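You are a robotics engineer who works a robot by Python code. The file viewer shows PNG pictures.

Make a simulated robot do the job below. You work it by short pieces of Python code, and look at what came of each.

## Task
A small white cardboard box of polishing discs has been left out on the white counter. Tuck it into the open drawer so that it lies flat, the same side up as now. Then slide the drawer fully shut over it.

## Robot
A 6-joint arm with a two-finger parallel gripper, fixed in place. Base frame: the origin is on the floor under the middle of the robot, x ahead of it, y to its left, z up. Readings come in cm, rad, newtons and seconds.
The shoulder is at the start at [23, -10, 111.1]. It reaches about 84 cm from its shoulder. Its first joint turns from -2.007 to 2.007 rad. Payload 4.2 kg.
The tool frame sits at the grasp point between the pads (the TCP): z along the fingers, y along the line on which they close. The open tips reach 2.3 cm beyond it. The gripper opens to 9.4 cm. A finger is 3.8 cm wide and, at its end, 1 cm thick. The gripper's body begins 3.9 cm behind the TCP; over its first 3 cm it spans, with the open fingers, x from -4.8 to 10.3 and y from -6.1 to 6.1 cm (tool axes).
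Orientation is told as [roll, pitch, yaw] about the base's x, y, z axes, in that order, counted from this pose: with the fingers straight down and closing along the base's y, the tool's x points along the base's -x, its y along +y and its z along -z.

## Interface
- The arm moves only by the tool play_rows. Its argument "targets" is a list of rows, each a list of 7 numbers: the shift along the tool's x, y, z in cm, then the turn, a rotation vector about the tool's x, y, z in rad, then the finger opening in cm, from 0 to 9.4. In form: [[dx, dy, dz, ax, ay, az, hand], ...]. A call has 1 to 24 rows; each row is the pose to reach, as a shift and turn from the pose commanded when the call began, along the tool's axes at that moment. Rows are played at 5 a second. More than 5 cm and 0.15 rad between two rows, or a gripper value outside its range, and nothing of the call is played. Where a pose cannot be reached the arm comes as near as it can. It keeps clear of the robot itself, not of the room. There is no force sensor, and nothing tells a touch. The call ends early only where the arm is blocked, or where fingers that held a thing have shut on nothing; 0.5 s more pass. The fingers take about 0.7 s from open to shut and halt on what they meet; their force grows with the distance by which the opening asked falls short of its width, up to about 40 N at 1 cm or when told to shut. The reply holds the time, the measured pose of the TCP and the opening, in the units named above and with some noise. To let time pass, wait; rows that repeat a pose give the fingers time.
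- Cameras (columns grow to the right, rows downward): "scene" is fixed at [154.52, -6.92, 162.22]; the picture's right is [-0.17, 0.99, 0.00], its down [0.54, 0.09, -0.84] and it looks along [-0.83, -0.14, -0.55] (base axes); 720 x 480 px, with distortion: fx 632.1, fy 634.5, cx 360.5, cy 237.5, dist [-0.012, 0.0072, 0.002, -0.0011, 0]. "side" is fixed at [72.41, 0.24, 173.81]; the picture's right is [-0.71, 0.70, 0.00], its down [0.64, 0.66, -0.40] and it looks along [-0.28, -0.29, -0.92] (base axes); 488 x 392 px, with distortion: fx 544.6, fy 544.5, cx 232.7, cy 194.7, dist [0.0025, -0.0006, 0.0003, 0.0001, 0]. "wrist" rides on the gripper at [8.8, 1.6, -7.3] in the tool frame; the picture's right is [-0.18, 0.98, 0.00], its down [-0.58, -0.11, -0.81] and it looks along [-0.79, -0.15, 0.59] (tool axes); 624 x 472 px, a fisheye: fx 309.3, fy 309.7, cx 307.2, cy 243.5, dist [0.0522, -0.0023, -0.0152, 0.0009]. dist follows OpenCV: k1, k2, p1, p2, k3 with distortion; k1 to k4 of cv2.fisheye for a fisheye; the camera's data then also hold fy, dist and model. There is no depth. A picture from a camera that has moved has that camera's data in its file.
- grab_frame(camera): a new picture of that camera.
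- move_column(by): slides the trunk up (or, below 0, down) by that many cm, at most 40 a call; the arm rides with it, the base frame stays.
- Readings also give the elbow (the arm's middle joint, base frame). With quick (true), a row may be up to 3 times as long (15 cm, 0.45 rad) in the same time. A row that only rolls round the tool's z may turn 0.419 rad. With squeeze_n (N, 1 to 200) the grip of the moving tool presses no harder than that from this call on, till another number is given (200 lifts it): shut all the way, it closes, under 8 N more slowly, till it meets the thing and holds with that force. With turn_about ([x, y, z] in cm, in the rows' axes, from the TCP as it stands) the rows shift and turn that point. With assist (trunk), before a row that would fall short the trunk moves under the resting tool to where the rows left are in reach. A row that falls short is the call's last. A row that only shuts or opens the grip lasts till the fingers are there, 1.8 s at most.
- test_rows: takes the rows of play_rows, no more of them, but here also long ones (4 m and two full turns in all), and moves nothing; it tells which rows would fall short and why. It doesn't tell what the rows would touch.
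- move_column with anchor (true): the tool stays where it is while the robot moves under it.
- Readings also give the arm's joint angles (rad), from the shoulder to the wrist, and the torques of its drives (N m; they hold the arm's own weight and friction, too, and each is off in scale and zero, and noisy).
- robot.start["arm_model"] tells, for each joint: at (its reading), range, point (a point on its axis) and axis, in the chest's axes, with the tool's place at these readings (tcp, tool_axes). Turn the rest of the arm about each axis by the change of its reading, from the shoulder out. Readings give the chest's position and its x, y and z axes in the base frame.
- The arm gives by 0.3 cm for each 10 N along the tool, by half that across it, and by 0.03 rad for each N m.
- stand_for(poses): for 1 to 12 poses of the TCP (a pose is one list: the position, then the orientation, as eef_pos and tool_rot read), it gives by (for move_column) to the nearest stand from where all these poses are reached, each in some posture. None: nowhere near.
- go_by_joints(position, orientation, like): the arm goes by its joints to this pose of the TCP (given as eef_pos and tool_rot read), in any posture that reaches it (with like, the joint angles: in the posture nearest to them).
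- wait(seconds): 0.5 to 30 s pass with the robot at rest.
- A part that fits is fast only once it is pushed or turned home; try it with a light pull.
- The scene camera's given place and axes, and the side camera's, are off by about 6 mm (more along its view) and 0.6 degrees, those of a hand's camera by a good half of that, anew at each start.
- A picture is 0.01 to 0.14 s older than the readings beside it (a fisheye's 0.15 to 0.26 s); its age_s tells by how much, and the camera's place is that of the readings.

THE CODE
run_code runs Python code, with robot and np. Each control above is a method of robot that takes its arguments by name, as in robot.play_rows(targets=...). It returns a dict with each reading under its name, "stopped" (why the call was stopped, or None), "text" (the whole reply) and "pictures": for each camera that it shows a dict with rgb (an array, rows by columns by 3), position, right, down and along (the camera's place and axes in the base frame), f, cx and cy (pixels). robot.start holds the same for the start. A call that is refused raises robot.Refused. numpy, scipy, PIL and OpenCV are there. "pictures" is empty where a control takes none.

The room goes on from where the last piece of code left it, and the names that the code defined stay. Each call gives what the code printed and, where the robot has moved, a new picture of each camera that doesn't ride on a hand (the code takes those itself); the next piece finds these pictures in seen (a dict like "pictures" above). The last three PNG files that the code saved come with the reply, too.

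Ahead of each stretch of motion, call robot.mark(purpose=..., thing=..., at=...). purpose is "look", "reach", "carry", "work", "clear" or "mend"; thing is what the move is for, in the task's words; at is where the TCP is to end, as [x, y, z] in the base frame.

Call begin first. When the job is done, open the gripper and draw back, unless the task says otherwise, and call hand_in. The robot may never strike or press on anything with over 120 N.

Request:
begin()

```text
The code runs in /workdir/runs/start0.
time_s: 0.0
eef_pos: [56.43, -21.44, 110.04]
tool_rot: [0.001, 0.0, 0.001]
gripper_width: 9.38
joint angles: [0.332, 0.161, 0.0, 2.11, 0.0, 0.871, -0.332]
joint torques: [0.48, -10.86, 0.08, -6.62, 0.1, 0.0, -0.11]
elbow: [31.72, -12.98, 145.02]
trunk travel left (down, up): [-70.6, 28.4]
chest position: [22.92, 0.03, 111.06]
chest axes: [[1.0, 0.0004, 0.0], [-0.0004, 1.0, 0.0001], [0.0, -0.0001, 1.0]]
at 0 s; pictures: scene, side
```

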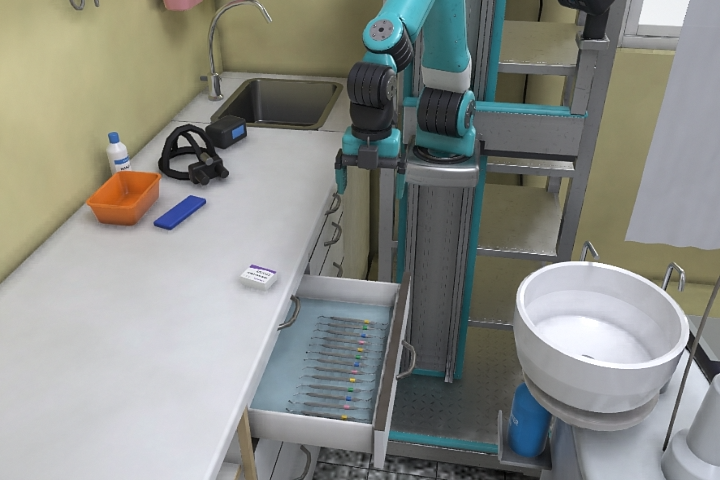

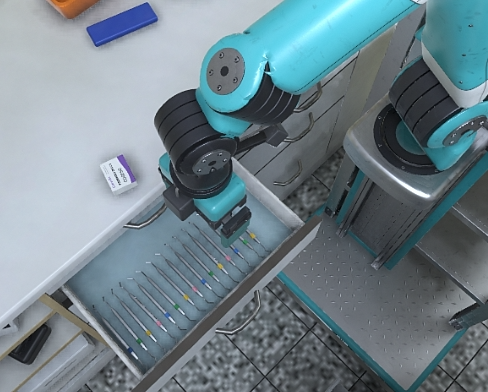

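```python
import cv2
from PIL import Image
print(robot.start.keys())
print(robot.start['arm_model'])
P={}
for c in ['scene','side','wrist']:
    r=robot.grab_frame(camera=c)
    P[c]=r['pictures'][c]
    print({k:v for k,v in P[c].items() if k!='rgb'})
def crop(p,box,s,name):
    im=Image.fromarray(p['rgb']).crop(box)
    im=im.resize((im.width*s,im.height*s),Image.BICUBIC); im.save(name)
crop(P['scene'],(200,220,460,480),4,'a.png')
crop(P['side'],(30,120,350,392),4,'b.png')
crop(P['wrist'],(0,0,624,472),2,'c.png')
```

```text
dict_keys(['stopped', 'text', 'time_s', 'eef_pos', 'tool_rot', 'gripper_width', 'joint angles', 'joint torques', 'elbow', 'trunk travel left (down, up)', 'chest position', 'chest axes', 'pictures', 'arm_model'])
{'at': [0.33091, 0.16057, 0.0, 2.10958, -0.00017, 0.87144, -0.33109], 'range': [[-1.95477, 1.95477], [-0.31416, 2.70526], [0.0, 0.0], [0.03491, 2.56563], [-1.46608, 1.46608], [-2.00713, 2.00713], [-3.00197, 3.00197]], 'point': [[0.0, -9.99, -9.99], [-0.01, -9.99, 0.01], [1.58, -10.54, 10.37], [8.69, -12.98, 33.96], [27.86, -19.56, 21.68], [33.36, -21.45, 16.79], [33.37, -21.45, 9.79]], 'axis': [[0.0, -0.0001, -1.0], [0.3249, 0.9458, -0.0001], [0.0, 0.0, 0.0], [0.3249, 0.9458, -0.0001], [-0.6087, 0.2091, -0.7654], [0.3248, 0.9458, 0.0001], [0.0001, 0.0, -1.0]], 'slides': [False, False, False, False, False, False, False], 'tcp': [33.37, -21.45, -0.91], 'tool_axes': [[-1.0, -0.0003, -0.0001], [-0.0003, 1.0, 0.0], [0.0001, 0.0, -1.0]]}
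{'position': array([154.52,  -6.92, 162.22]), 'right': array([-0.165 ,  0.9863,  0.    ]), 'down': array([ 0.5388,  0.0902, -0.8376]), 'along': array([-0.8261, -0.1382, -0.5463]), 'f': 632.1, 'cx': 360.5, 'cy': 237.5, 'fy': 634.5, 'dist': array([-0.012 ,  0.0072,  0.002 , -0.0011,  0.    ]), 'model': 'radial', 'age_s': 0.117}
{'position': array([ 72.41,   0.24, 173.81]), 'right': array([-0.715 ,  0.6992,  0.    ]), 'down': array([ 0.6408,  0.6553, -0.3998]), 'along': array([-0.2795, -0.2859, -0.9166]), 'f': 544.6, 'cx': 232.7, 'cy': 194.7, 'fy': 544.5, 'dist': array([ 0.0025, -0.0006,  0.0003,  0.0001,  0.    ]), 'model': 'radial', 'age_s': 0.108}
{'position': array([ 47.55, -19.91, 117.35]), 'right': array([ 1.832e-01,  9.830e-01, -9.000e-04]), 'down': array([ 0.5811, -0.1075,  0.8066]), 'along': array([ 0.7929, -0.1483, -0.591 ]), 'f': 309.3, 'cx': 307.2, 'cy': 243.5, 'fy': 309.7, 'dist': array([ 0.0522, -0.0023, -0.0152,  0.0009]), 'model': 'fisheye', 'age_s': 0.229}
at 0 s; pictures: a.png, b.png, c.png
```

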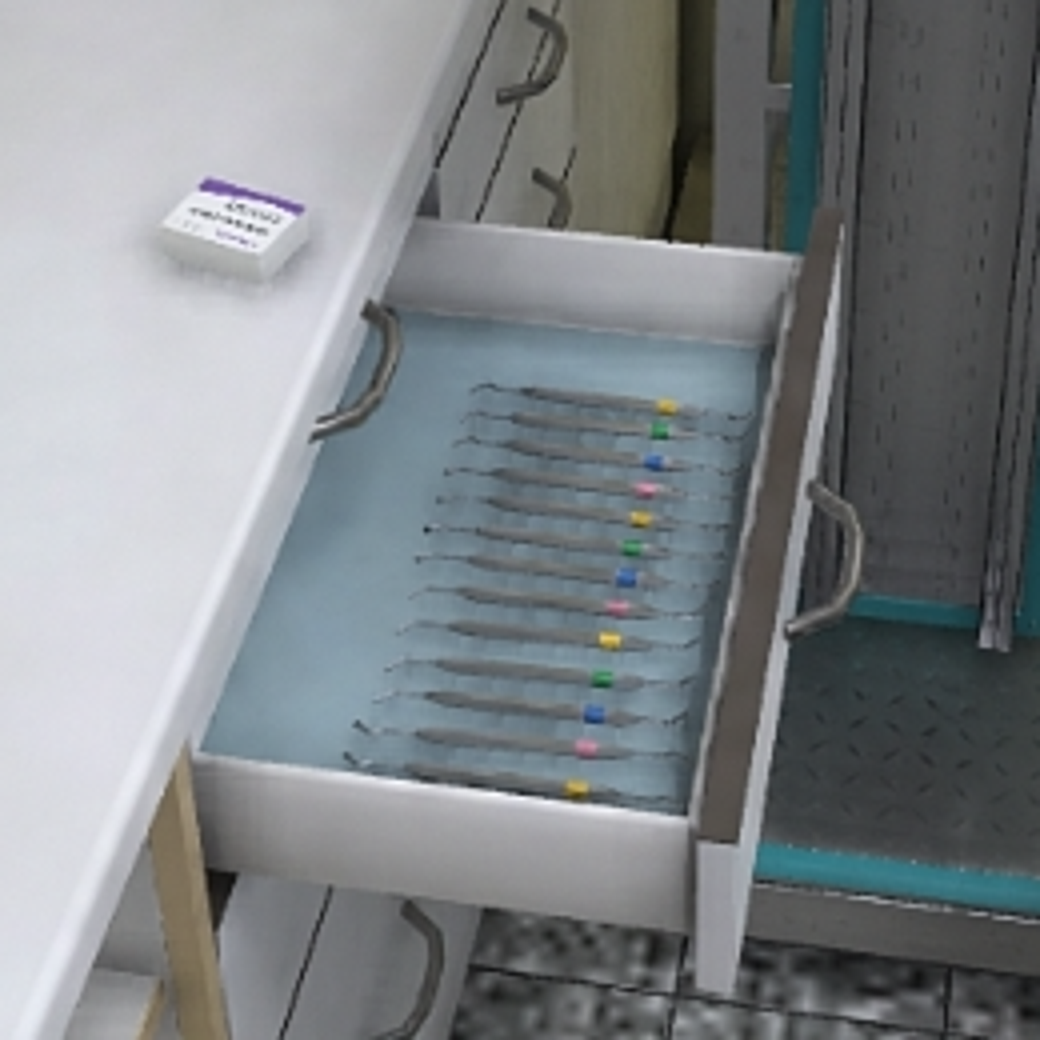

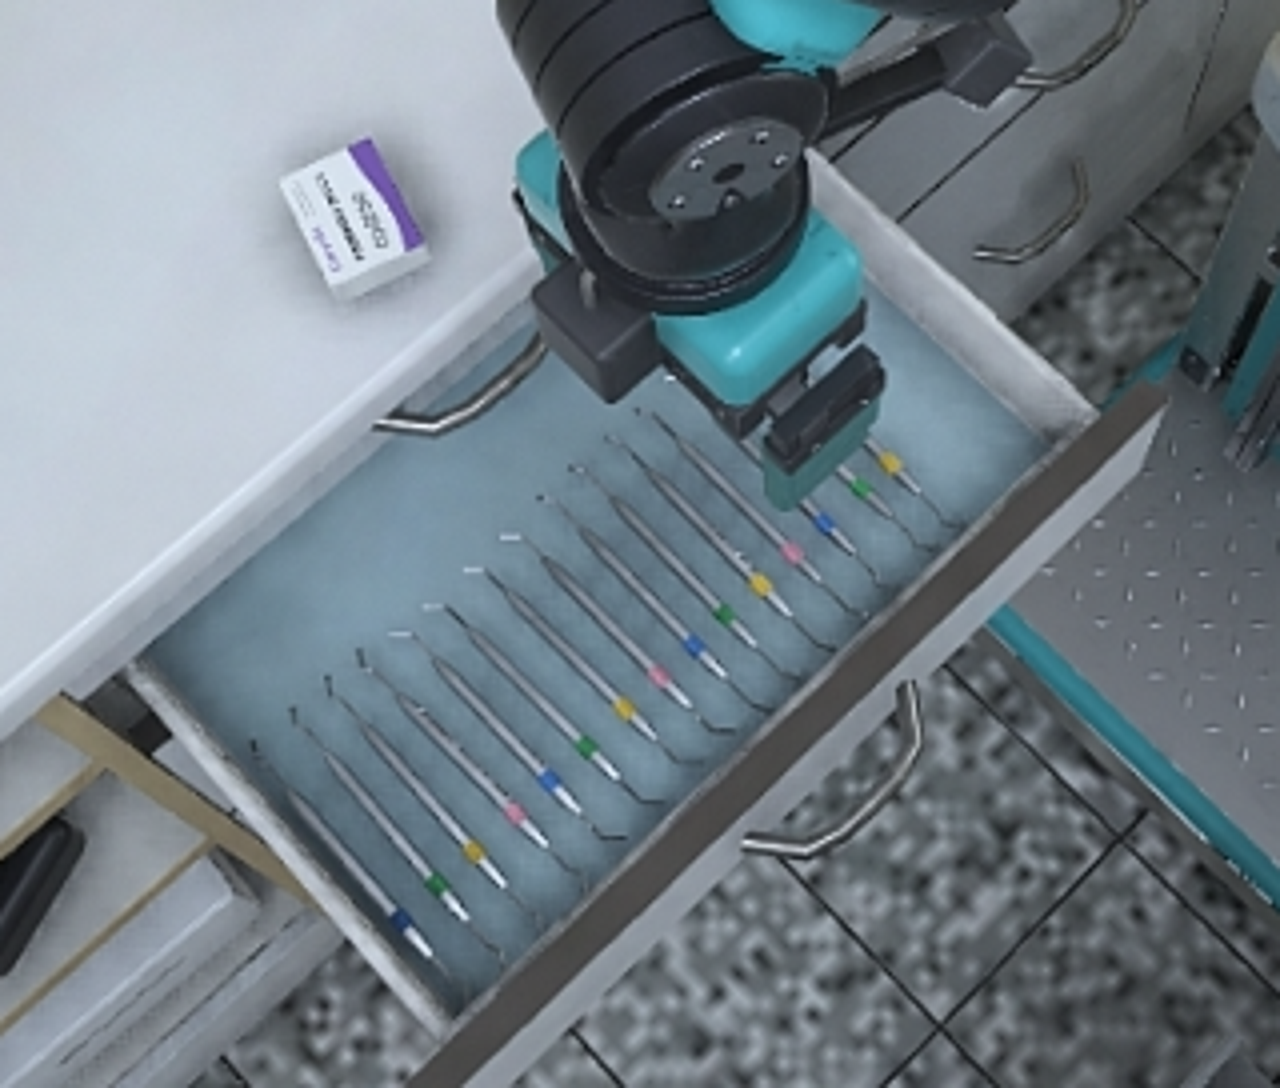

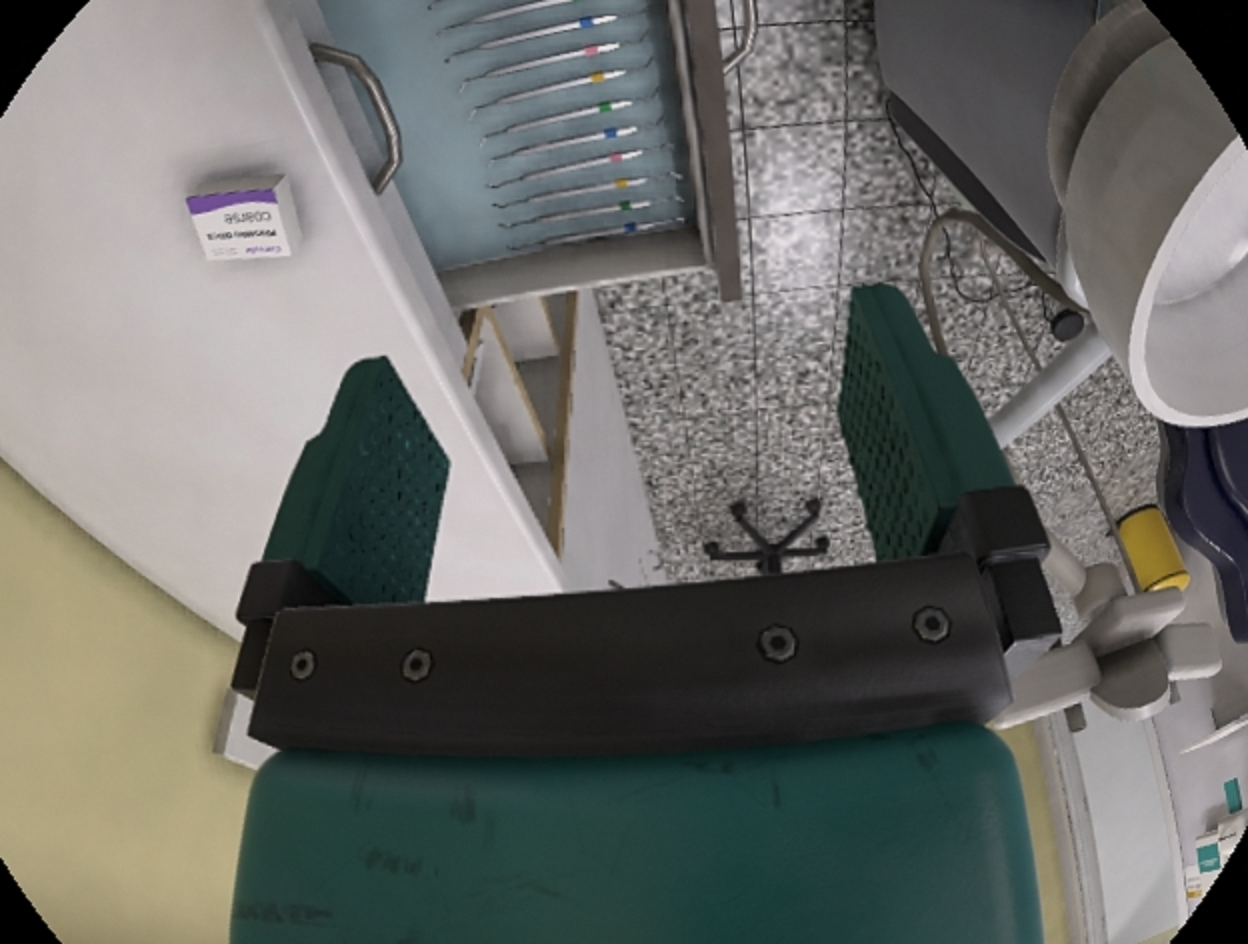

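```python
from PIL import ImageDraw
def grab(c,n=6):
    ims=[]
    for i in range(n):
        p=robot.grab_frame(camera=c)['pictures'][c]; ims.append(p['rgb'].astype(float))
    p=dict(p); p['rgb']=np.mean(ims,0).round().astype(np.uint8); return p
def K(p): return np.array([[p['f'],0,p['cx']],[0,p['fy'],p['cy']],[0,0,1.]])
def Rm(p):
    M=np.stack([p['right'],p['down'],p['along']],1); u,s,v=np.linalg.svd(M); return u@v
def ray(p,uv):
    a=np.array(uv,float).reshape(1,1,2)
    if p['model']=='fisheye': n=cv2.fisheye.undistortPoints(a,K(p),np.array(p['dist']))[0,0]
    else: n=cv2.undistortPoints(a,K(p),np.array(p['dist']))[0,0]
    d=Rm(p)@np.array([n[0],n[1],1]); return np.array(p['position'],float),d/np.linalg.norm(d)
def proj(p,X):
    X=np.array(X,float).reshape(-1,3); c=(X-p['position'])@Rm(p)
    if p['model']=='fisheye': return cv2.fisheye.projectPoints(c.reshape(-1,1,3),np.zeros(3),np.zeros(3),K(p),np.array(p['dist']))[0].reshape(-1,2)
    return cv2.projectPoints(c,np.zeros(3),np.zeros(3),K(p),np.array(p['dist']))[0].reshape(-1,2)
def tri(obs):
    A=np.zeros((3,3));b=np.zeros(3)
    for p,uv in obs:
        o,d=ray(p,uv);M=np.eye(3)-np.outer(d,d);A+=M;b+=M@o
    X=np.linalg.solve(A,b)
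    return X.round(2),[ (proj(p,X)[0]-uv).round(1) for p,uv in obs]
def onz(p,uv,z):
    o,d=ray(p,uv); return o+d*(z-o[2])/d[2]
def zoom(p,box,s,step=10,gain=None):
    a=p['rgb']
    im=Image.fromarray(a).crop(box)
    if gain:
        x=np.array(im).astype(float); lo,hi=np.percentile(x,[gain,100-gain*0.1]); im=Image.fromarray(np.clip((x-lo)/(hi-lo)*255,0,255).astype(np.uint8))
    im=im.resize((im.width*s,im.height*s),Image.BICUBIC); d=ImageDraw.Draw(im)
    for u in range((box[0]//step+1)*step,box[2],step):
        x=(u-box[0]+.5)*s; d.line([x,0,x,8],fill='red'); d.text((x+2,8),str(u),fill='red')
        for v in range((box[1]//step+1)*step,box[3],step):
            y=(v-box[1]+.5)*s; d.ellipse([x-1,y-1,x+1,y+1],fill='red')
    for v in range((box[1]//step+1)*step,box[3],step):
        y=(v-box[1]+.5)*s; d.line([0,y,8,y],fill='red'); d.text((10,y-5),str(v),fill='red')
    return im
P={c:grab(c) for c in ['scene','side','wrist']}
zoom(P['scene'],(230,250,290,300),16,5).save('a.png')
zoom(P['side'],(90,145,150,205),16,5).save('b.png')
zoom(P['wrist'],(85,78,160,140),14,5).save('c.png')
```

```text
at 0 s; pictures: a.png, b.png, c.png
```

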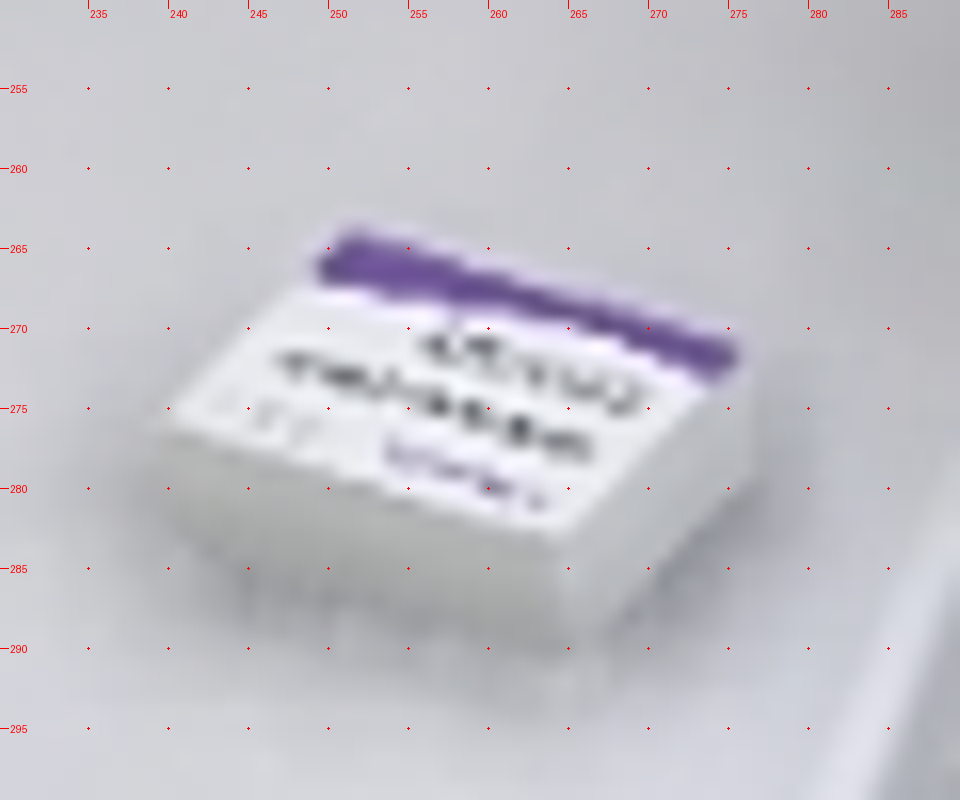

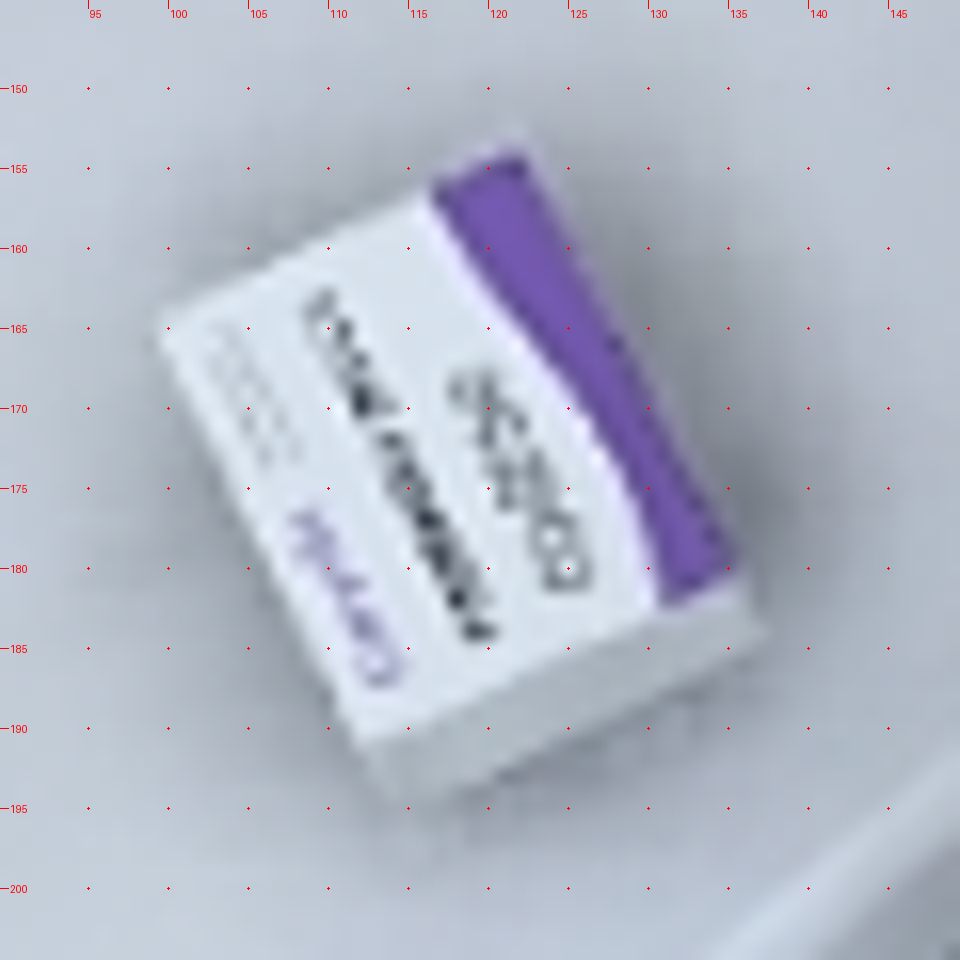

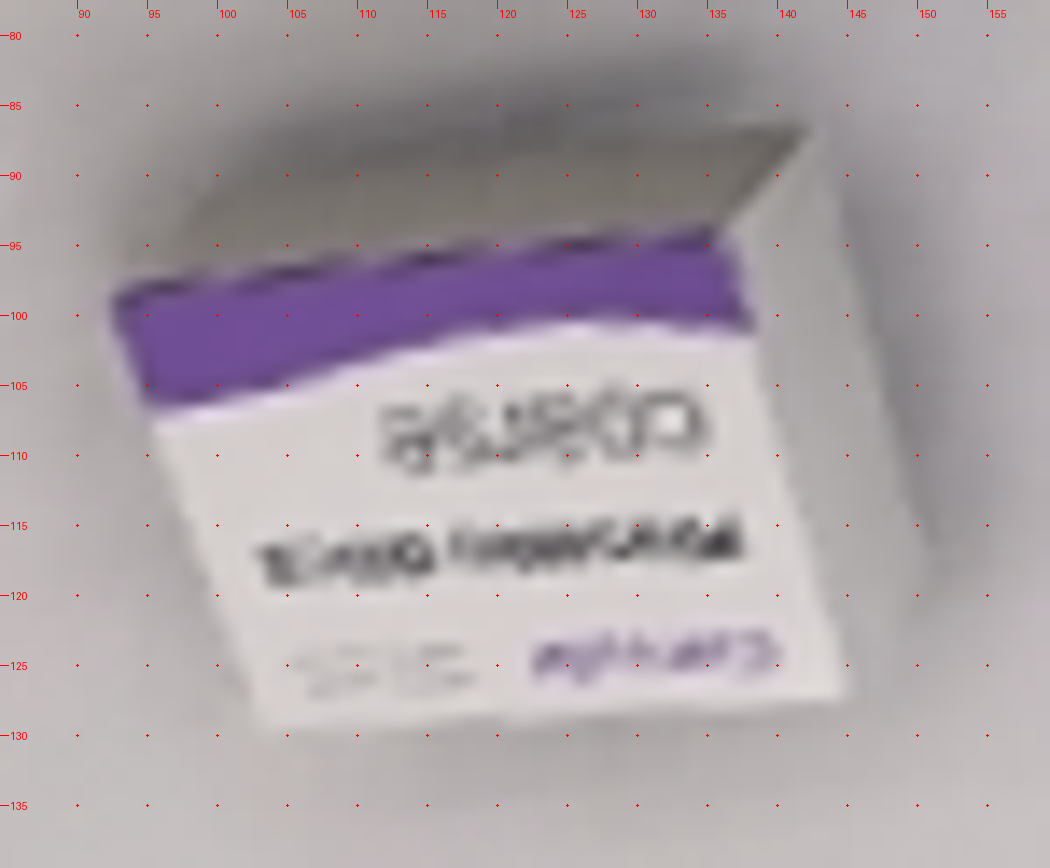

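```python
S,D,W=P['scene'],P['side'],P['wrist']
pts={'A':[(251.3,263.8),(122,153.5),(92.2,98)],'B':[(276.2,270.8),(135.7,179.8),(136.2,93.7)],'C':[(264.4,283),(112,191.2),(145,127.5)],'D':[(239.3,275.7),(99,164.7),(103,130)],'Bb':[(277,279),(137.5,184.3),(142.5,86.5)],'Cb':[(265.3,290.8),(114.5,195.5),(151,118.5)]}
for k,v in pts.items():
    print(k,tri(list(zip([S,D,W],v))),tri([(S,v[0]),(D,v[1])])[0],tri([(S,v[0]),(W,v[2])])[0])
zoom(S,(235,260,425,480),6,10).save('a.png')
zoom(D,(50,145,335,392),5,10).save('b.png')
zoom(W,(140,0,390,170),6,10).save('c.png')
```

```text
A (array([ 55.13, -45.95,  87.97]), [array([ 0.1, -0.9]), array([-1.5,  1.7]), array([-1.1, -2.1])]) [ 54.6  -46.26  87.38] [ 55.42 -45.91  87.99]
B (array([ 56.71, -40.27,  88.03]), [array([ 0.2, -0.9]), array([-1.4,  1.6]), array([-1.1, -2.1])]) [ 56.24 -40.53  87.48] [ 56.98 -40.25  88.03]
C (array([ 60.99, -41.45,  88.07]), [array([ 0. , -0.9]), array([-1.2,  1.4]), array([-0.7, -1.8])]) [ 60.6  -41.67  87.57] [ 61.23 -41.42  88.07]
D (array([ 59.42, -47.06,  88.05]), [array([-0. , -1.1]), array([-1.5,  1.4]), array([-0.4, -2.1])]) [ 58.97 -47.33  87.45] [ 59.69 -47.04  88.06]
Bb (array([ 56.74, -40.3 ,  86.1 ]), [array([-0.1, -1.2]), array([-1.6,  1.7]), array([-0.5, -2.6])]) [ 56.2  -40.56  85.43] [ 57.05 -40.27  86.11]
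Cb (array([ 60.96, -41.43,  86.15]), [array([ 0.1, -0.9]), array([-1.3,  1.5]), array([-0.8, -1.8])]) [ 60.55 -41.67  85.61] [ 61.21 -41.4   86.15]
at 0 s; pictures: a.png, b.png, c.png
```

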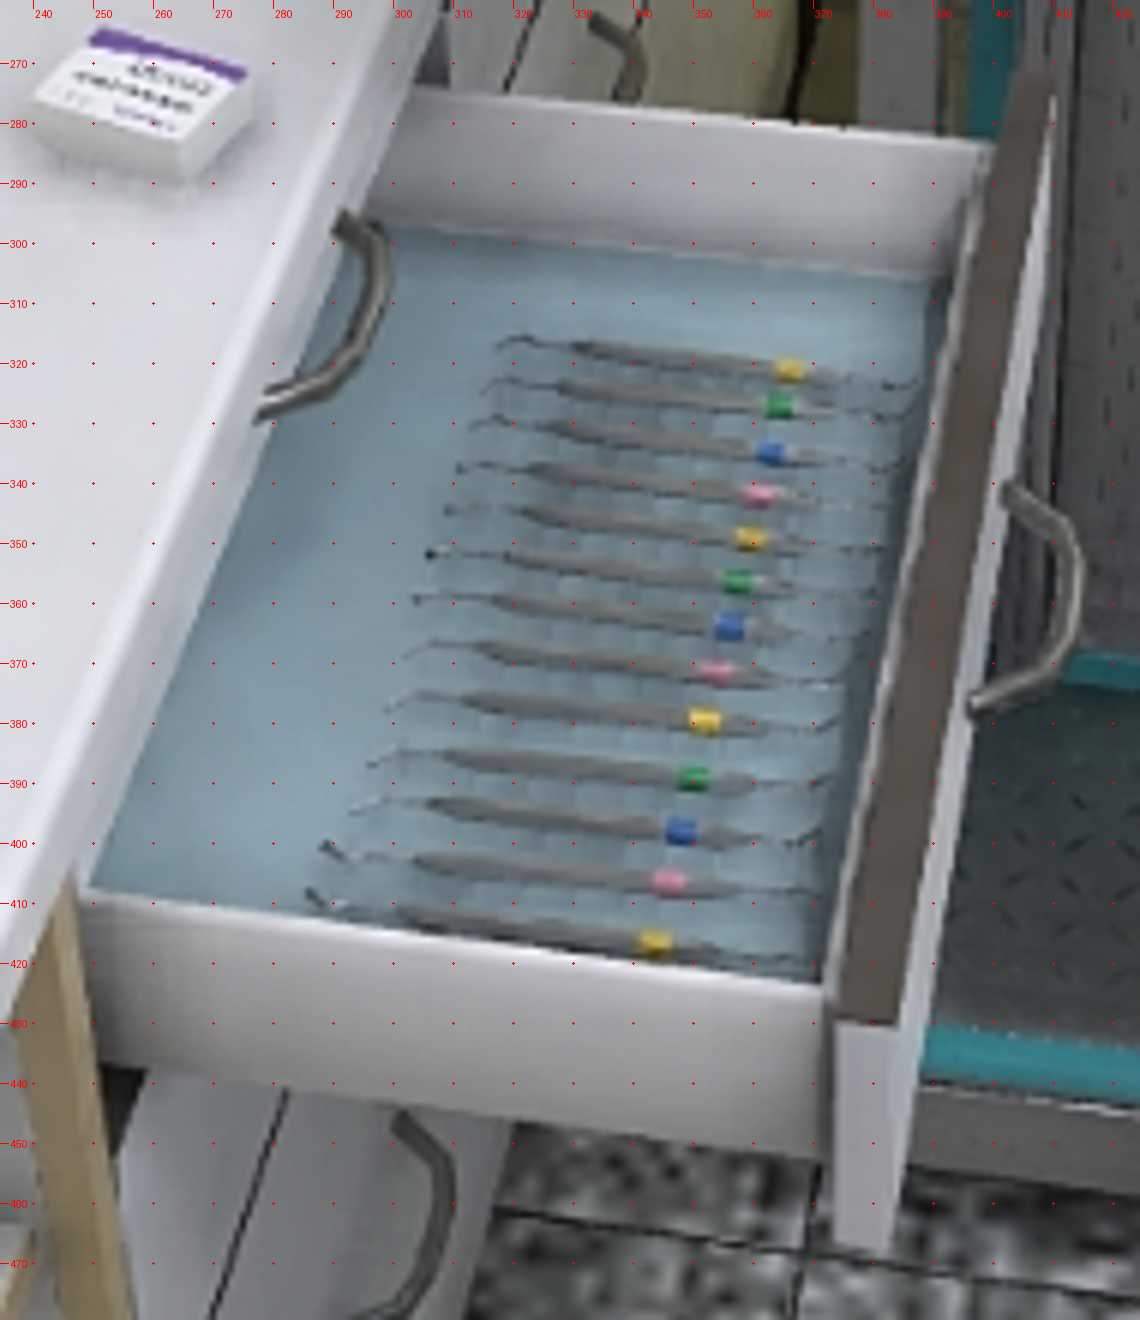

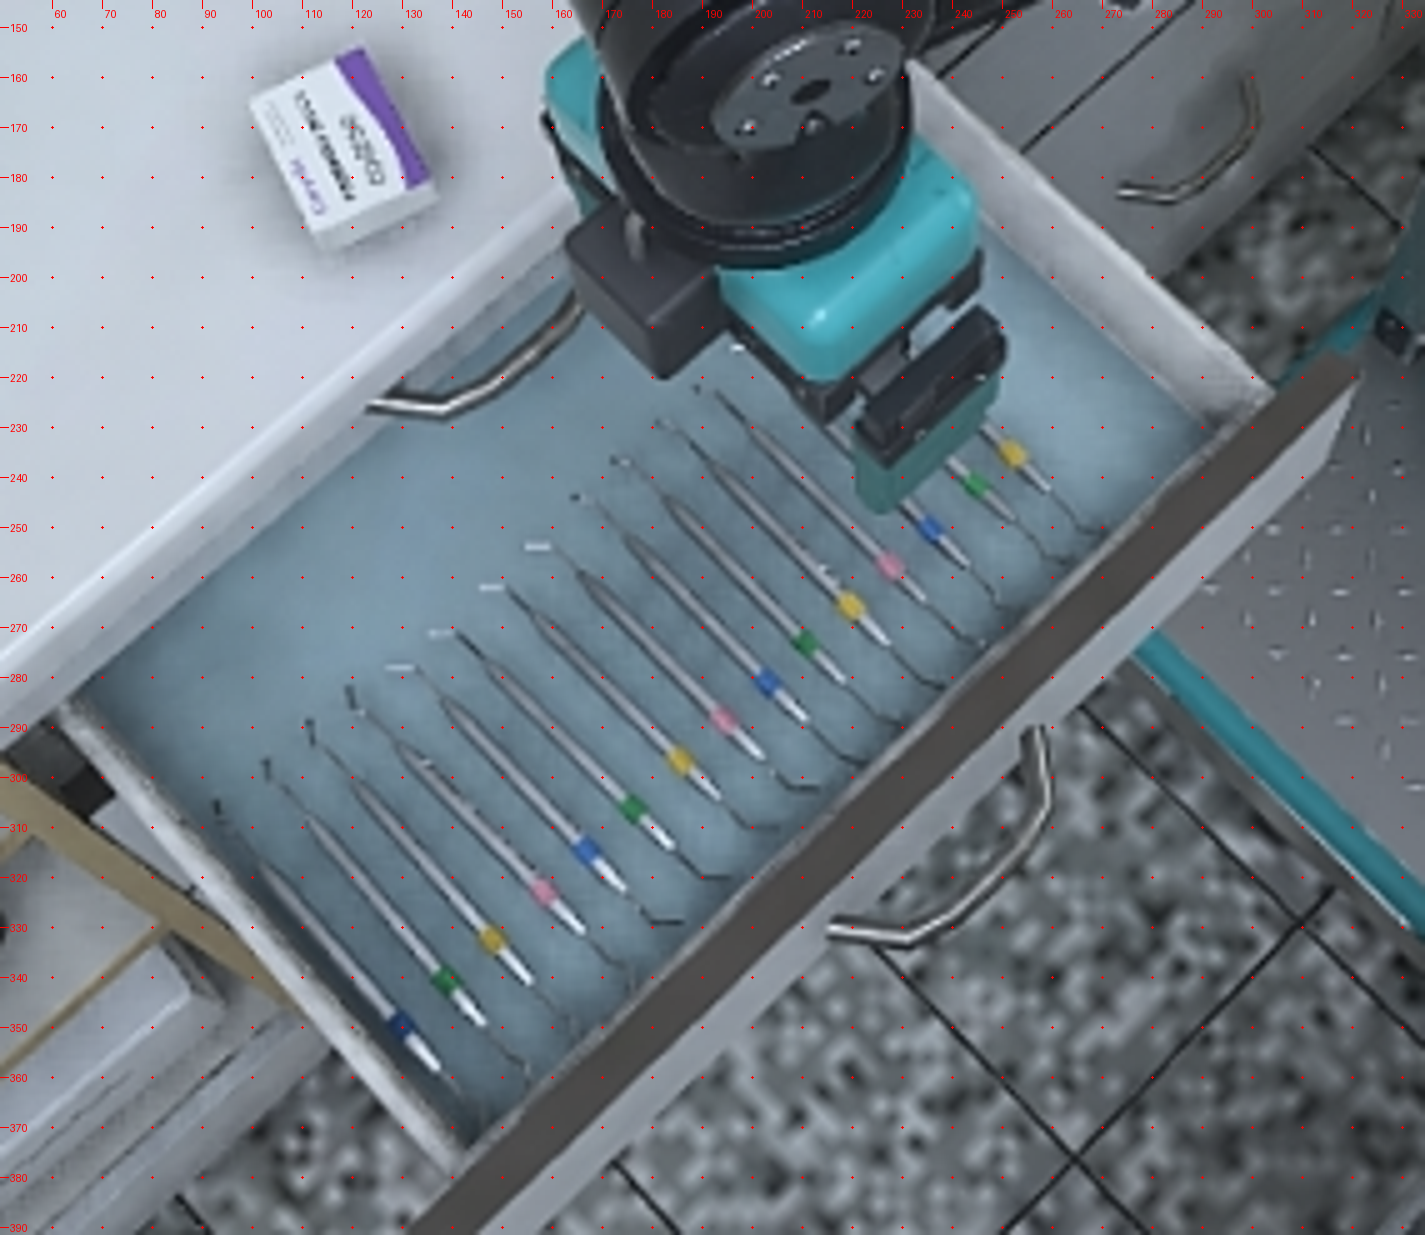

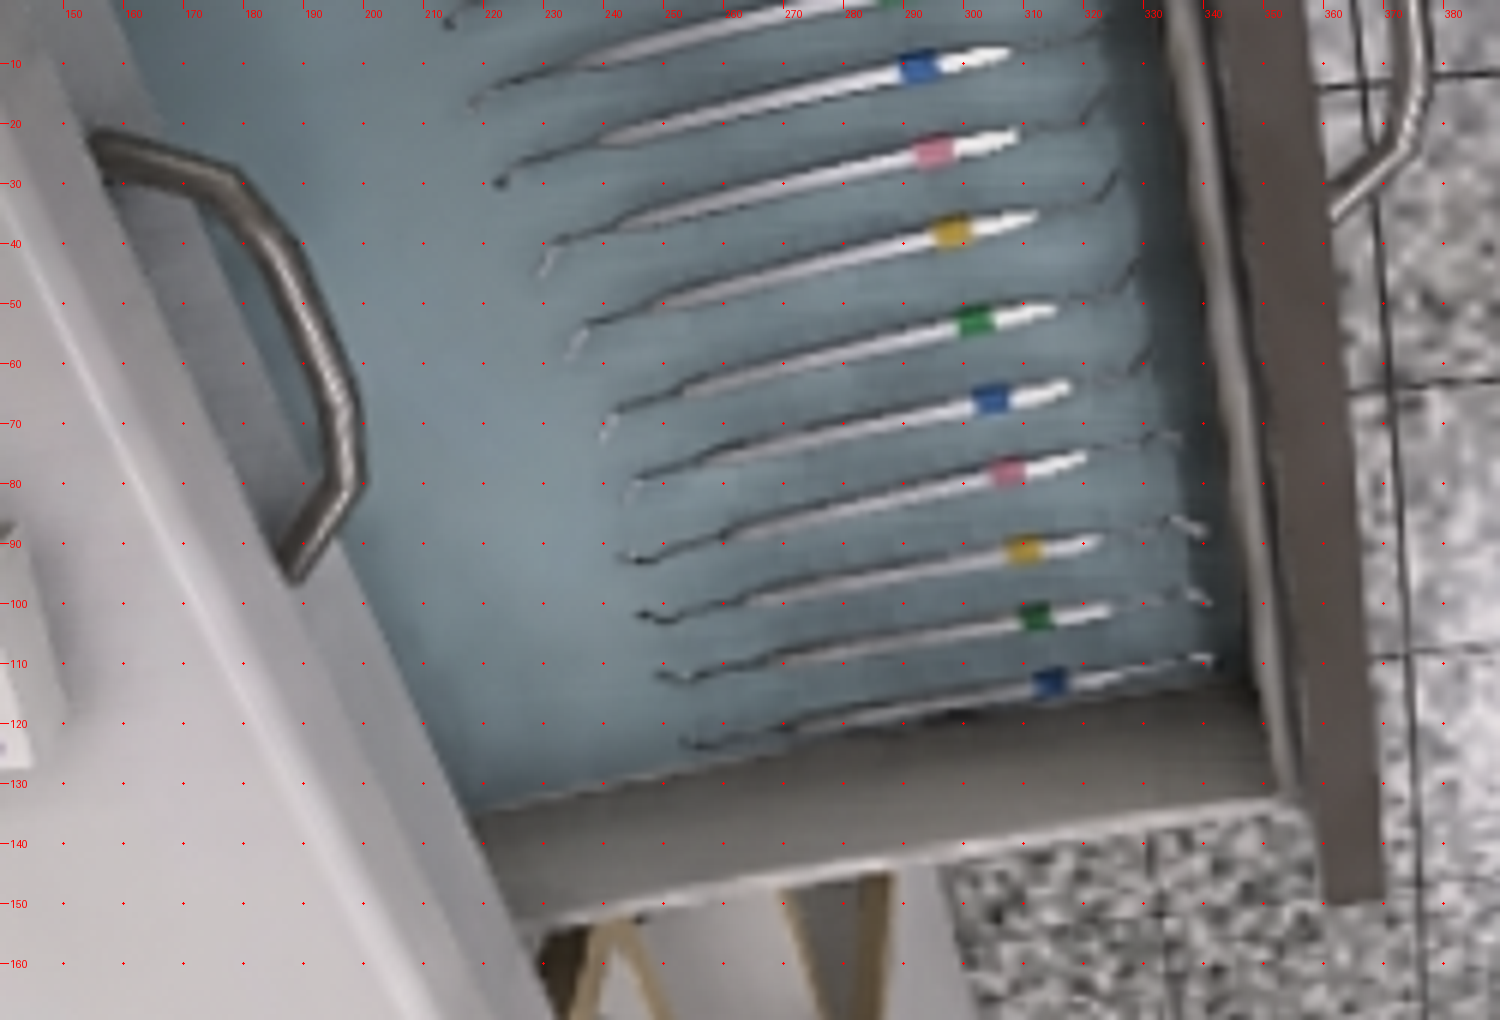

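```python
from scipy.optimize import least_squares
from scipy.spatial.transform import Rotation as Rot
obs={k:dict(zip('SDW',v)) for k,v in pts.items()}
sc=[(366,321.2),(364.4,327.2),(363,335),(361,342),(359.5,349.2),(357.3,356.3),(356,364),(353.8,371.3),(351.8,379.3),(350,389.2),(348,398),(346,406.5),(343.6,416.5)]
sd=[(252.2,235.3),(244.5,241.3),(235.7,250),(227.6,257.8),(219.5,265.6),(210.5,273.1),(203,281),(194.3,288.5),(185.6,296.5),(176,306),(167,314.5),(158,323),(148,332.3),(138.3,340.3),(129.7,349.7)]
wr=[(292.4,10.7),(295,24.7),(298.2,38.2),(302,53),(304.5,66),(307.2,78.2),(310,91.2),(312,102.2),(314.5,113.2)]
for i in range(15):
    o={'D':sd[i]}
    if i<13:o['S']=sc[i]
    if i>=6:o['W']=wr[i-6]
    obs['m%d'%i]=o
obs['f_in+']={'S':(373.7,429.7),'W':(360,150.5)}
obs['f_out+']={'S':(384,430.3),'W':(370.3,149.7)}
obs['f_out-']={'S':(410,271.5),'D':(322,218.5)}
obs['h+']={'S':(396,377.5),'D':(215.5,330)}
obs['h-']={'S':(402,341),'D':(256,290)}
obs['wallc+']={'S':(372,424),'D':(142.5,376),'W':(353.5,133)}
cams={'S':S,'D':D,'W':W}
def adj(p,x):
    q=dict(p); R=Rot.from_rotvec(x[3:6]).as_matrix()@Rm(p)
    q['position']=np.array(p['position'])+x[:3]; q['right'],q['down'],q['along']=R[:,0],R[:,1],R[:,2]; return q
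def BA(cams,obs):
    ck=list(cams); ok=list(obs)
    X0=[tri([(cams[c],uv) for c,uv in obs[k].items()])[0] for k in ok]
    def f(x):
        r=[]; X=x[6*len(ck):].reshape(-1,3)
        for i,c in enumerate(ck):
            q=adj(cams[c],x[6*i:6*i+6]); s=0.55 if c[0]=='W' else 1
            r+=list(x[6*i:6*i+3]/(0.4*s))+list(x[6*i+3:6*i+6]/(0.006*s))
            idx=[j for j,k in enumerate(ok) if c in obs[k]]
            r+=list(((proj(q,X[idx])-np.array([obs[ok[j]][c] for j in idx]))/0.5).ravel())
        return np.array(r)
    res=least_squares(f,np.r_[np.zeros(6*len(ck)),np.ravel(X0)],loss='soft_l1',f_scale=2)
    x=res.x
    for i,c in enumerate(ck): print(c,x[6*i:6*i+3].round(2),np.degrees(x[6*i+3:6*i+6]).round(2))
    return {c:adj(cams[c],x[6*i:6*i+6]) for i,c in enumerate(ck)},dict(zip(ok,x[6*len(ck):].reshape(-1,3)))
C,X=BA(cams,obs)
for k in X: print(k,*tri([(C[c],uv) for c,uv in obs[k].items()]))
print('upper handle',tri([(C['S'],(277,328)),(C['D'],(123,225.5)),(C['W'],(188,95))]),tri([(C['S'],(291,296)),(C['W'],(155,24))]))
print('upper handle knee',tri([(C['S'],(289,323.5)),(C['D'],(138,226)),(C['W'],(197.5,80))]))
print('handle knee',tri([(C['S'],(410,371)),(C['D'],(231,332)),(C['W'],(373.5,24))]))
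```

```text
S [ 0.02 -0.07  0.28] [ 0.    0.01 -0.09]
D [ 0.22  0.01 -0.36] [-0.05 -0.02  0.21]
W [-0.07  0.02  0.02] [0.02 0.03 0.01]
A [ 55.27 -45.82  88.18] [array([0.1, 0. ]), array([0. , 0.2]), array([-0.4,  0. ])]
B [ 56.84 -40.17  88.22] [array([0.1, 0.1]), array([0.1, 0.1]), array([-0.4,  0.1])]
C [ 61.1  -41.35  88.24] [array([-0.1,  0.1]), array([ 0.2, -0.1]), array([0.1, 0.2])]
D [ 59.55 -46.94  88.23] [array([-0.1, -0.1]), array([-0.1, -0.1]), array([ 0.4, -0.2])]
Bb [ 56.87 -40.19  86.3 ] [array([-0.2, -0.3]), array([-0.1,  0.3]), array([ 0.2, -0.4])]
Cb [ 61.07 -41.33  86.33] [array([-0.,  0.]), array([0.2, 0. ]), array([-0.1,  0.1])]
m0 [ 43.59 -24.02  66.22] [array([-0.2, -0.2]), array([0.2, 0.1])]
m1 [ 45.67 -24.13  66.21] [array([0.1, 0.1]), array([-0.1, -0. ])]
m2 [ 48.29 -24.05  66.18] [array([0.1, 0.1]), array([-0.1, -0. ])]
m3 [ 50.63 -24.07  66.16] [array([-0.1, -0.1]), array([0.1, 0. ])]
m4 [ 52.96 -24.02  66.16] [array([-0. , -0.1]), array([0.1, 0. ])]
m5 [ 55.37 -24.11  66.32] [array([-0., -0.]), array([0., 0.])]
m6 [ 57.51 -24.04  66.11] [array([-0. , -0.2]), array([-0. ,  0.1]), array([0.2, 0. ])]
m7 [ 59.81 -24.11  66.22] [array([-0. , -0.2]), array([-0. ,  0.1]), array([0.2, 0. ])]
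m8 [ 62.14 -24.1   66.22] [array([ 0.1, -0.1]), array([0.1, 0.1]), array([-0. ,  0.1])]
m9 [ 64.78 -24.02  66.12] [array([0., 0.]), array([ 0., -0.]), array([-0.1,  0. ])]
m10 [ 67.16 -24.03  66.1 ] [array([ 0., -0.]), array([-0.1,  0. ]), array([ 0.1, -0. ])]
m11 [ 69.48 -24.    66.16] [array([ 0.1, -0.2]), array([-0.1,  0.1]), array([0.2, 0.1])]
m12 [ 72.03 -23.99  66.16] [array([ 0.2, -0.1]), array([-0.1,  0.1]), array([0.1, 0.2])]
m13 [ 74.38 -24.12  65.95] [array([0.3, 0.2]), array([-0.3,  0.2])]
m14 [ 76.72 -24.    65.94] [array([-0., -0.]), array([ 0., -0.])]
f_in+ [ 80.7  -16.85  73.94] [array([0.1, 0. ]), array([-0.1,  0. ])]
f_out+ [ 80.67 -15.06  74.09] [array([-0., -0.]), array([ 0., -0.])]
f_out- [ 33.56 -15.15  74.25] [array([0.1, 0. ]), array([-0.1, -0.1])]
h+ [ 62.65 -14.87  68.79] [array([0.2, 0.1]), array([-0.1, -0.2])]
h- [ 51.73 -14.89  68.82] [array([-0., -0.]), array([0., 0.])]
wallc+ [ 77.93 -17.55  72.21] [array([ 0.1, -0.5]), array([-0.9,  0.6]), array([ 0. , -0.7])]
upper handle (array([ 62.69, -39.24,  78.56]), [array([-0.8, -0.2]), array([ 0.4, -0.3]), array([1.2, 0. ])]) (array([ 51.82, -39.36,  78.27]), [array([-1.3, -0.7]), array([ 2.4, -0.9])])
upper handle knee (array([ 60.89, -37.18,  78.52]), [array([-0.4, -0.3]), array([0. , 0.4]), array([ 0.1, -0.3])])
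handle knee (array([ 60.75, -12.43,  69.1 ]), [array([-0.8,  0.2]), array([ 0.5, -0.1]), array([0.8, 0.3])])
at 0 s; pictures: none, as the robot has not moved
```

```python
np.set_printoptions(precision=2,suppress=True)
s,d,w=C['S'],C['D'],C['W']
print('tips',[onz(d,uv,66.0) for uv in [(92.7,305),(102.5,297),(111.3,289),(119,282.5),(127,278),(135.5,271),(145.5,262),(155,254),(164.5,244),(172,236.5),(181,229),(189,222)]])
print('tips S',[onz(s,uv,66.0) for uv in [(317,317),(315,324.5),(313,331),(311,337.5)]])
print('far wall top',[onz(s,uv,72.2) for uv in [(303,273.8),(350,278.3),(398,283)]])
for z in [65.3,65.7,66]:print('far wall bottom',[onz(s,uv,z) for uv in [(298,297),(340,301),(388,306)]],'near',[onz(w,uv,z) for uv in [(220,134),(250,128.5)]])
print('near wall top',[onz(s,uv,72.2) for uv in [(248,408.5),(310,416),(371,424.5)]])
print('counter edge S',[onz(s,uv,86.2) for uv in [(237,408),(270,328),(297,263)]])
print('counter edge D',[onz(d,uv,86.2) for uv in [(50,274),(100,233),(160,184)]])
print('counter edge W',[onz(w,uv,86.2) for uv in [(143,40),(173,101),(207,160)]])
def over(p,box,sc,lines,name):
    im=zoom(p,box,sc,20); dr=ImageDraw.Draw(im)
    for a,b,col in lines:
        q=proj(p,np.linspace(a,b,20)); q=(q-np.array(box[:2])+.5)*sc
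        dr.line([tuple(x) for x in q],fill=col)
    im.save(name)
L=[([20,-37.2,86.2],[100,-37.2,86.2],'red'),([20,-37.2,83.2],[100,-37.2,83.2],'orange'),([33.6,-39.4,74.4],[80.7,-39.4,74.4],'green'),([33.6,-15.1,74.1],[80.7,-15.1,74.1],'blue'),([33.6,-15.1,63.8],[80.7,-15.1,63.8],'blue')]
over(s,(200,180,425,480),4,L,'a.png');over(d,(0,50,380,392),3,L,'b.png');over(w,(100,0,400,250),4,L,'c.png')
```

```text
tips [array([ 76.46, -35.69,  66.  ]), array([ 74.07, -35.59,  66.  ]), array([ 71.8 , -35.63,  66.  ]), array([ 69.85, -35.58,  66.  ]), array([ 68.1 , -35.18,  66.  ]), array([ 65.93, -35.1 ,  66.  ]), array([ 63.25, -35.12,  66.  ]), array([ 60.74, -35.06,  66.  ]), array([ 57.91, -35.32,  66.  ]), array([ 55.71, -35.47,  66.  ]), array([ 53.25, -35.4 ,  66.  ]), array([ 51.  , -35.39,  66.  ])]
tips S [array([ 43.72, -35.68,  66.  ]), array([ 46.38, -35.55,  66.  ]), array([ 48.63, -35.5 ,  66.  ]), array([ 50.83, -35.46,  66.  ])]
far wall top [array([ 35.87, -40.66,  72.2 ]), array([ 35.79, -29.2 ,  72.2 ]), array([ 35.75, -17.71,  72.2 ])]
far wall bottom [array([ 36.32, -42.16,  65.3 ]), array([ 36.16, -31.67,  65.3 ]), array([ 36.14, -19.87,  65.3 ])] near [array([ 77.74, -43.3 ,  65.3 ]), array([ 77.94, -36.96,  65.3 ])]
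far wall bottom [array([ 36.81, -42.02,  65.7 ]), array([ 36.65, -31.57,  65.7 ]), array([ 36.63, -19.82,  65.7 ])] near [array([ 77.51, -43.12,  65.7 ]), array([ 77.7 , -36.83,  65.7 ])]
far wall bottom [array([ 37.17, -41.91,  66.  ]), array([ 37.02, -31.49,  66.  ]), array([ 37.  , -19.78,  66.  ])] near [array([ 77.33, -42.98,  66.  ]), array([ 77.53, -36.74,  66.  ])]
near wall top [array([ 78.21, -40.72,  72.2 ]), array([ 78.07, -29.  ,  72.2 ]), array([ 78.18, -17.71,  72.2 ])]
counter edge S [array([ 90.23, -37.22,  86.2 ]), array([ 71.28, -37.41,  86.2 ]), array([ 50.8 , -37.57,  86.2 ])]
counter edge D [array([ 77.6 , -37.86,  86.2 ]), array([ 67.23, -37.73,  86.2 ]), array([ 53.91, -37.55,  86.2 ])]
counter edge W [array([ 52.02, -37.67,  86.2 ]), array([ 59.83, -37.6 ,  86.2 ]), array([ 68.95, -37.1 ,  86.2 ])]
at 0 s; pictures: a.png, b.png, c.png
```

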